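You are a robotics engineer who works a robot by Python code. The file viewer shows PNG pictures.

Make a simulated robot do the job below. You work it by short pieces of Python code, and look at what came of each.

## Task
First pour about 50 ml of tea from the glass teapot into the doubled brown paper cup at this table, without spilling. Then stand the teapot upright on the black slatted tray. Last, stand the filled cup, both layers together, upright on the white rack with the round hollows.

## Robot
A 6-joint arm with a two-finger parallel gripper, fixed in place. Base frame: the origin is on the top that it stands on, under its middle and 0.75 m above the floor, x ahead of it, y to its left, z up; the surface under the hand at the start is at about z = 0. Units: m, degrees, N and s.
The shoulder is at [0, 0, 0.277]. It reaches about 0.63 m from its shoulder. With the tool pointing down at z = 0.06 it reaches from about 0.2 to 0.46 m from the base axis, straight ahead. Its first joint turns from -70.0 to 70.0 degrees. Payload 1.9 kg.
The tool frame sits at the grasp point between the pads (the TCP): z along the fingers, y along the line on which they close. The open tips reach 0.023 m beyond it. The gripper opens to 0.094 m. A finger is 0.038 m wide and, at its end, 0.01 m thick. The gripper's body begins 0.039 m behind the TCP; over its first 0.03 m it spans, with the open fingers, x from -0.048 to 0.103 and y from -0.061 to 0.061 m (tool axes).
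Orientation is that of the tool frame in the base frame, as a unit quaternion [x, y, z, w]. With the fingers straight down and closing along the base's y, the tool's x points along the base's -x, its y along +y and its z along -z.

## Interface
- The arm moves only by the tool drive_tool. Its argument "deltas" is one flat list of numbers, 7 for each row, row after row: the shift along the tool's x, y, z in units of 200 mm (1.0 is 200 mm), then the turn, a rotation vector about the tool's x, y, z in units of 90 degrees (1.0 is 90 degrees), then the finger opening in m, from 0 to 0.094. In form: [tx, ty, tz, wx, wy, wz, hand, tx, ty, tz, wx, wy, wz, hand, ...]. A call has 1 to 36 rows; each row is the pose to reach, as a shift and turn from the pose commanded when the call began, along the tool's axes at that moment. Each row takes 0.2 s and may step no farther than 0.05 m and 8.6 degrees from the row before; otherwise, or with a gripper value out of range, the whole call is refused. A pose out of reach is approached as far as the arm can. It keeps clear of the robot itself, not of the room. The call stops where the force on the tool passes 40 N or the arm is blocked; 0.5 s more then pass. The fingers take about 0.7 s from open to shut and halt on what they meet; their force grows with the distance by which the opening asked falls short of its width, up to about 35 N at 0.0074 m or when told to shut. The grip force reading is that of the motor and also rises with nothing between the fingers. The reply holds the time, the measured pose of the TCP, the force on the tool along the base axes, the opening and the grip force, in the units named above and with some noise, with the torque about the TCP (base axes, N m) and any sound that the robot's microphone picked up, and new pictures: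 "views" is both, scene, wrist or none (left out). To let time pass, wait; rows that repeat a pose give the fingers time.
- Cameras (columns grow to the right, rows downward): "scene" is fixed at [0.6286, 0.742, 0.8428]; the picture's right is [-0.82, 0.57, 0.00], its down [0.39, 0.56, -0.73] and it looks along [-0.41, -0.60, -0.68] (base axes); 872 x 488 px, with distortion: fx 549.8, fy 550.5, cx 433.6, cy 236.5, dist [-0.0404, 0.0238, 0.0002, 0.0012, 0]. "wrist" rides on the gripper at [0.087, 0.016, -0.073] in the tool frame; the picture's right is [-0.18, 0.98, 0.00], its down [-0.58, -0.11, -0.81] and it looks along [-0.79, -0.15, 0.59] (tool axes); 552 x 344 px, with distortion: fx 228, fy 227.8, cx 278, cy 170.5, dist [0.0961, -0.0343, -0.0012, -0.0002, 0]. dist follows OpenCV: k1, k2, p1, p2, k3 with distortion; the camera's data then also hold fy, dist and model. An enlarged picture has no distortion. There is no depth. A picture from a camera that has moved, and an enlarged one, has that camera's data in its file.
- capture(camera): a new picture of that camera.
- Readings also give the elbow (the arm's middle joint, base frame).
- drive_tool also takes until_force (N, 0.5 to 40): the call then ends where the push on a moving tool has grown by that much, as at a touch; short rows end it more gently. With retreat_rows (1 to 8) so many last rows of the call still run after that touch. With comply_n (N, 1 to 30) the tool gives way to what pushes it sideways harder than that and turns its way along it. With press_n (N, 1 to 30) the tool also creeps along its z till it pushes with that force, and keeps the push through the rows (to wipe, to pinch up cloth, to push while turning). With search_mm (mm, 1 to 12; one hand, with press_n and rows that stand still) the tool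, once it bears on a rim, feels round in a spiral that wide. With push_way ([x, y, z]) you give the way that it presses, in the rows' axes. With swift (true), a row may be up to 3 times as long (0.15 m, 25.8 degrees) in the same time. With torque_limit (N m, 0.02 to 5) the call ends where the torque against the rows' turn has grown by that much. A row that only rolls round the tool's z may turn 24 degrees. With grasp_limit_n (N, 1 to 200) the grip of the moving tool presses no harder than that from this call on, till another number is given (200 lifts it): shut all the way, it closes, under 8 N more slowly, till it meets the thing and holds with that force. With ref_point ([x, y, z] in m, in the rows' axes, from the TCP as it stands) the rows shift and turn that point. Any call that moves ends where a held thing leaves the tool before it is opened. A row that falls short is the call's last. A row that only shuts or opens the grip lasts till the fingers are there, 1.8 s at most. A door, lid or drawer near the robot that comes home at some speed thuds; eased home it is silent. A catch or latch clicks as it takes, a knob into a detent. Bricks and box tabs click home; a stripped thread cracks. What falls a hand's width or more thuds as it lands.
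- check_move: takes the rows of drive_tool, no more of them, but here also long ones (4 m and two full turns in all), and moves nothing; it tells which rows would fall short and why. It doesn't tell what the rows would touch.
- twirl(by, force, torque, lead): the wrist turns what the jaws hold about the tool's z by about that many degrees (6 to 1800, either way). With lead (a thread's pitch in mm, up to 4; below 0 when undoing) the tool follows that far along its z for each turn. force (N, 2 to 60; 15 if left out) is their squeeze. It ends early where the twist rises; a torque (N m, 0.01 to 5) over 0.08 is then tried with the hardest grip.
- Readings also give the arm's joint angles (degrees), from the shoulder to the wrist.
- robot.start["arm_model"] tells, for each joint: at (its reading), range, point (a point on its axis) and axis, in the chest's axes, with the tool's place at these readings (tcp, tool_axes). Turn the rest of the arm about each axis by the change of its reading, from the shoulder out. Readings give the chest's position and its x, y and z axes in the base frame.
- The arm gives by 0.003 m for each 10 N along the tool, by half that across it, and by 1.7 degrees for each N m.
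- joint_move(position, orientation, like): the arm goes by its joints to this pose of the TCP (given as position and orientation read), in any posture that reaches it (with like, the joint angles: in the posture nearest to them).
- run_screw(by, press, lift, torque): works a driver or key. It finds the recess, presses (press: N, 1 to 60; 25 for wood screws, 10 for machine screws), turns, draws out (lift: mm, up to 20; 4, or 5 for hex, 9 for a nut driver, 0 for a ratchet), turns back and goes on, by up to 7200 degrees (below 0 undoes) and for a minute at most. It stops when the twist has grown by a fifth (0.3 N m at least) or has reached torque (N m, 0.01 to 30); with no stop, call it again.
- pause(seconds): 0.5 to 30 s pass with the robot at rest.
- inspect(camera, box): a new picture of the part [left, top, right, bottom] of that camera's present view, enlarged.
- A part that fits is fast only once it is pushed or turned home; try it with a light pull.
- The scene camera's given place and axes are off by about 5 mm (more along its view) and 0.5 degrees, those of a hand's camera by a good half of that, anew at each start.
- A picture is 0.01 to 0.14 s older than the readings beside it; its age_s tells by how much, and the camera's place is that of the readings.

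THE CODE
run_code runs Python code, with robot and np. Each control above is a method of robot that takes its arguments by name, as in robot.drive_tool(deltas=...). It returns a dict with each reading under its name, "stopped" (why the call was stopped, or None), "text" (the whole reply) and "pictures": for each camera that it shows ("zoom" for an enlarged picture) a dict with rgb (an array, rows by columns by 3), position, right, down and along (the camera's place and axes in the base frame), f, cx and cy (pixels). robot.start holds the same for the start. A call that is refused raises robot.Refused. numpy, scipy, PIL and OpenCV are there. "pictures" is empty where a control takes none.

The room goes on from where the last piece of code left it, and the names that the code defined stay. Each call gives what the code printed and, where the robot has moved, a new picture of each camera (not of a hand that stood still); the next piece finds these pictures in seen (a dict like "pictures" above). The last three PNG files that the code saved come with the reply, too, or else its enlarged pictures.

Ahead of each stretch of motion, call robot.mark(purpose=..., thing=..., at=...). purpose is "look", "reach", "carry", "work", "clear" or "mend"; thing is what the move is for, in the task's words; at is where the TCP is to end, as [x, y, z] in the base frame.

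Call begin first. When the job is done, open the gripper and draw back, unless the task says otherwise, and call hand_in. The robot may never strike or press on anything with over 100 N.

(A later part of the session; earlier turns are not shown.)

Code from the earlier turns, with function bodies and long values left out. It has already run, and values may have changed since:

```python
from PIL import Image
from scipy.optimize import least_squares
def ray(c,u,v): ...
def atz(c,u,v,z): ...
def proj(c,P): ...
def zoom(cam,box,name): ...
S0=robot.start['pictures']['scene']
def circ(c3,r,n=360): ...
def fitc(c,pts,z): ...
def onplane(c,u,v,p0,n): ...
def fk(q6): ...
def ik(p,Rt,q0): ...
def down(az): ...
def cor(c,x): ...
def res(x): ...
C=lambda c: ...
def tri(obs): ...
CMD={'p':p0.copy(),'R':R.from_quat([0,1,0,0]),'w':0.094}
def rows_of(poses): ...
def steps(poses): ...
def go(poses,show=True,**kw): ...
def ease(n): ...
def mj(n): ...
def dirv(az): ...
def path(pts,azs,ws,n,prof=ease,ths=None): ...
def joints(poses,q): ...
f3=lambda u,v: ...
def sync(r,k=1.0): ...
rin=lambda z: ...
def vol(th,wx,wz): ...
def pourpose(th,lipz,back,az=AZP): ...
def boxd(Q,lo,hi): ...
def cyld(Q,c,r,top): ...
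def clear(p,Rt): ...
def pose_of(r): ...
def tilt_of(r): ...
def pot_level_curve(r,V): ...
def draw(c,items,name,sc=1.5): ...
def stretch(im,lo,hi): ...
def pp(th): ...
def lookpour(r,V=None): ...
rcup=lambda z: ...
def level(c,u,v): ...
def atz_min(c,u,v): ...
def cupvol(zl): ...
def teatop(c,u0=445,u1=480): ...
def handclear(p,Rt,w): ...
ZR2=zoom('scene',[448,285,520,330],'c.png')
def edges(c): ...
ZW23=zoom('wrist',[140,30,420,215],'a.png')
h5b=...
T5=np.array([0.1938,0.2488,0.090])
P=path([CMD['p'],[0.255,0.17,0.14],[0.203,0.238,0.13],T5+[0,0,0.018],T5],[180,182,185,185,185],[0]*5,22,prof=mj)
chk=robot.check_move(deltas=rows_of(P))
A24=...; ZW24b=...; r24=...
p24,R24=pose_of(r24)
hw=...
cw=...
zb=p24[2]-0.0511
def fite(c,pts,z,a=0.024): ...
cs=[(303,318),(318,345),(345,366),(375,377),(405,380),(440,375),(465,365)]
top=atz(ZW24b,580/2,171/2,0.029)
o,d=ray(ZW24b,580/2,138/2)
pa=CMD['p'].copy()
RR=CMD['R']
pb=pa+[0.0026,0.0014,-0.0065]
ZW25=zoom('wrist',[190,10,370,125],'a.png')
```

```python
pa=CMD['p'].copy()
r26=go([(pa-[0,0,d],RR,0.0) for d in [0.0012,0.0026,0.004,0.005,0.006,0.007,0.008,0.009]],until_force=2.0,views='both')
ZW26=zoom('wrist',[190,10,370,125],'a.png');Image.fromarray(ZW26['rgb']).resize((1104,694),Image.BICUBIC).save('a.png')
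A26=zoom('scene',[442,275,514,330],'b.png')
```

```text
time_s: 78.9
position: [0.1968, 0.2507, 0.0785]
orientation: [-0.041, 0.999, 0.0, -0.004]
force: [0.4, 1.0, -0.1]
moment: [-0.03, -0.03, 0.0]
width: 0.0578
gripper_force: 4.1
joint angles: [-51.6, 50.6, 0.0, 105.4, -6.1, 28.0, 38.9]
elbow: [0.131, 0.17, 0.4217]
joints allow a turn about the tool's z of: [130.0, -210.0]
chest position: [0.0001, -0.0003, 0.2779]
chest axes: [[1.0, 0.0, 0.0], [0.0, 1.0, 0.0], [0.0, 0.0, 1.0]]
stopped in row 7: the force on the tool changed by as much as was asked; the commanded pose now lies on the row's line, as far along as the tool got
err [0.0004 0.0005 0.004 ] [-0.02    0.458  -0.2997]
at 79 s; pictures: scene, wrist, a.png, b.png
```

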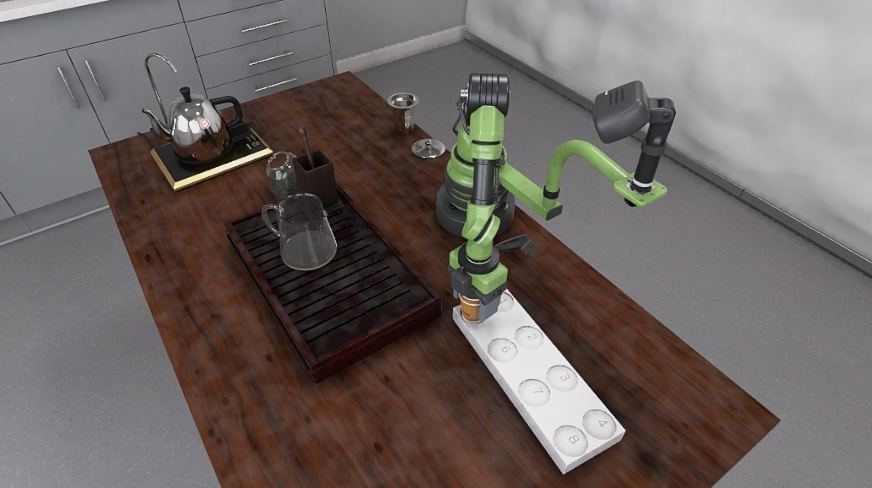

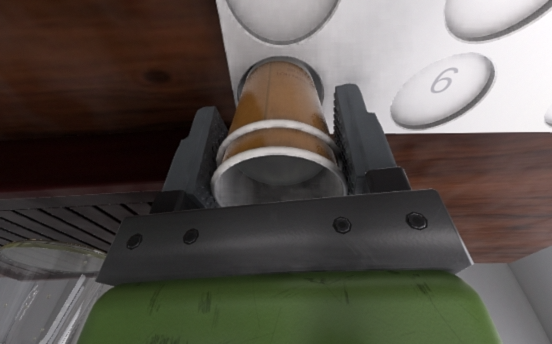

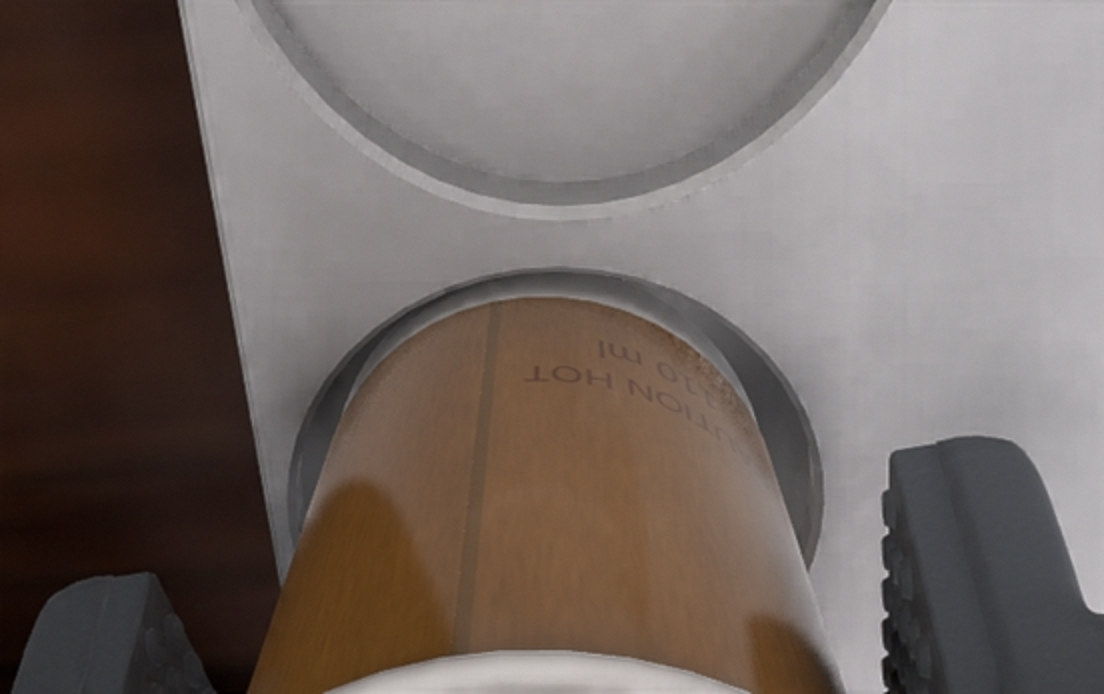

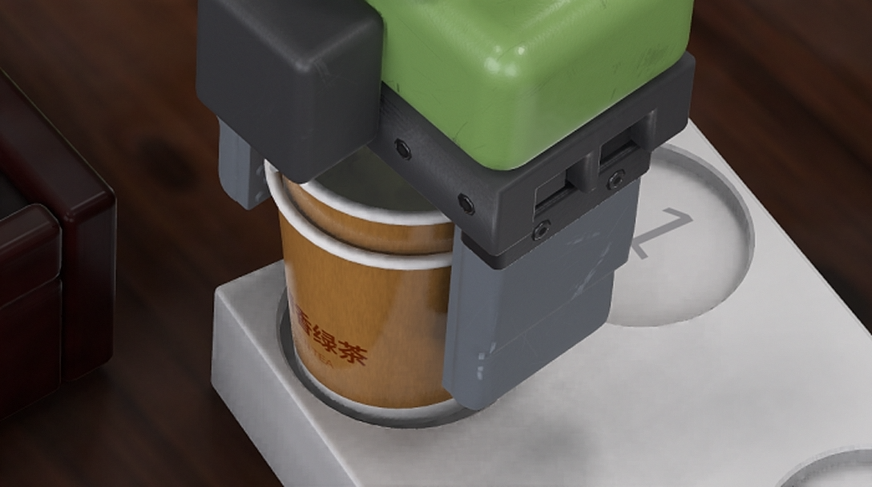

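```python
CMD['p']=np.array([pa[0],pa[1],0.0775]);pe=CMD['p'].copy()
robot.mark(purpose='clear',thing='filled doubled paper cup',at=list(map(float,pe+[0,0,0.14])))
P=[(pe,RR,w) for w in (0.064,0.072,0.082,0.082)]+[(pe+[0,0,0.14*u],RR,0.082 if u<0.4 else 0.094) for u in ease(10)]
r27=go(P,views='both')
A27=zoom('scene',[440,265,514,330],'a.png')
B27=zoom('scene',[215,110,455,330],'b.png')
S27=r27['pictures']['scene']
Image.fromarray(np.clip(np.abs(S27['rgb'].astype(int)-S0['rgb'].astype(int))*3,0,255).astype(np.uint8)).save('c.png')
```

```text
time_s: 82.4
position: [0.1984, 0.2518, 0.2177]
orientation: [-0.04, 0.999, -0.002, 0.0]
force: [0.2, 0.5, 0.5]
moment: [-0.02, 0.01, -0.01]
width: 0.094
gripper_force: 0.0
joint angles: [-51.8, 28.8, 0.0, 99.0, -16.6, 61.2, 30.6]
elbow: [0.09, 0.1147, 0.4926]
joints allow a turn about the tool's z of: [140.0, -200.0]
chest position: [0.0001, -0.0003, 0.2779]
chest axes: [[1.0, 0.0, 0.0], [0.0, 1.0, 0.0], [0.0, 0.0, 1.0]]
err [0.002  0.0016 0.0002] [-0.229  -0.01   -0.4142]
at 82 s; pictures: scene, wrist, a.png, b.png, c.png
```

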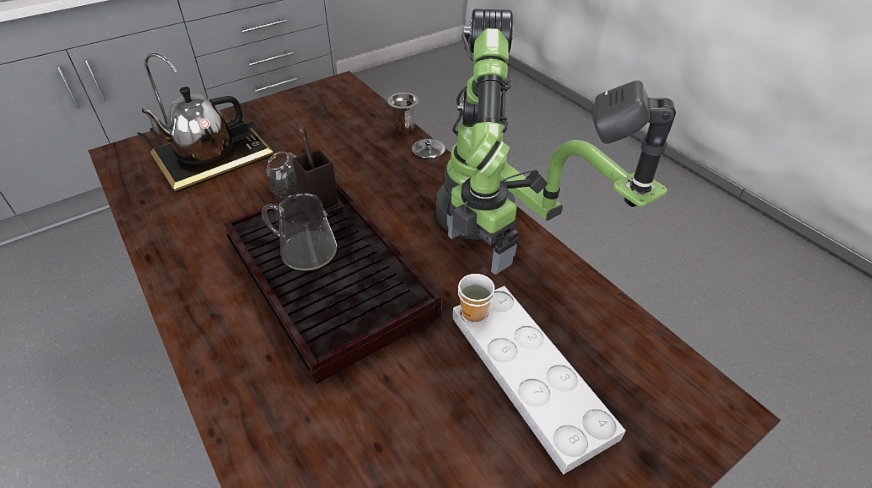

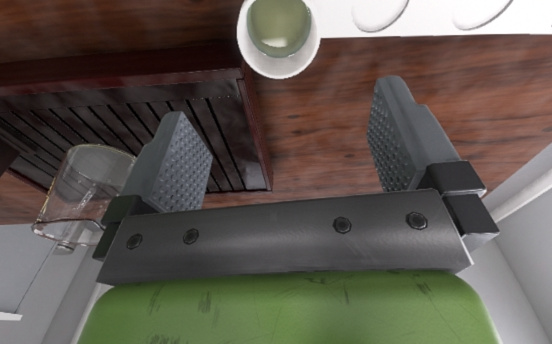

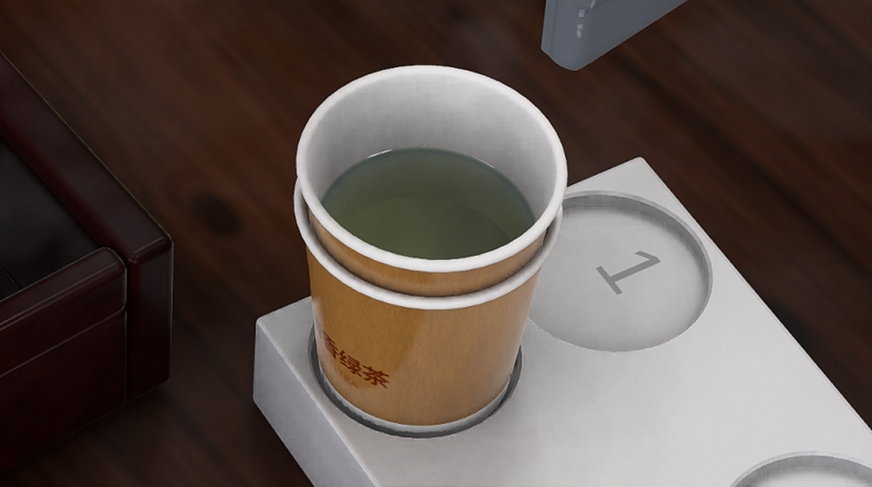

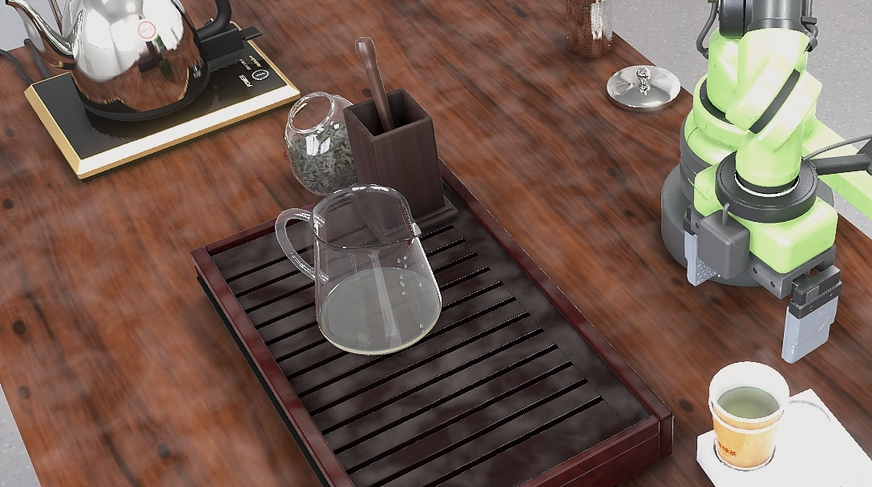

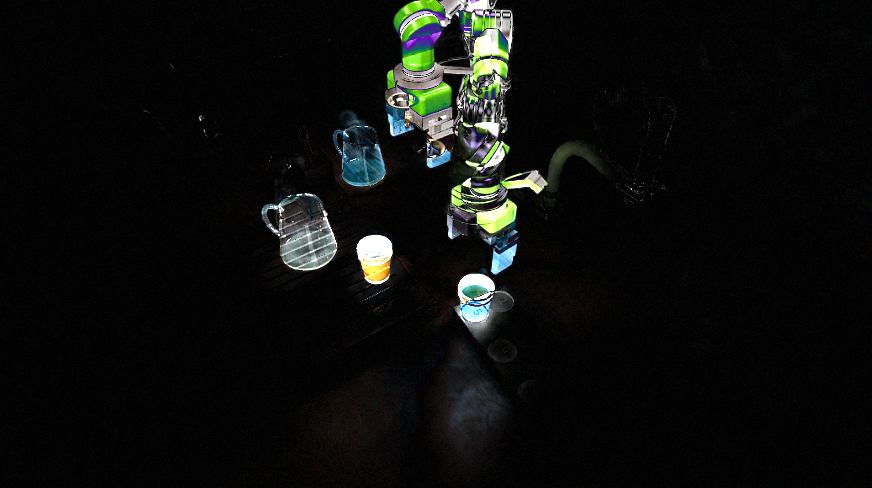

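Request:
hand_in()

```text
Handed in.
```

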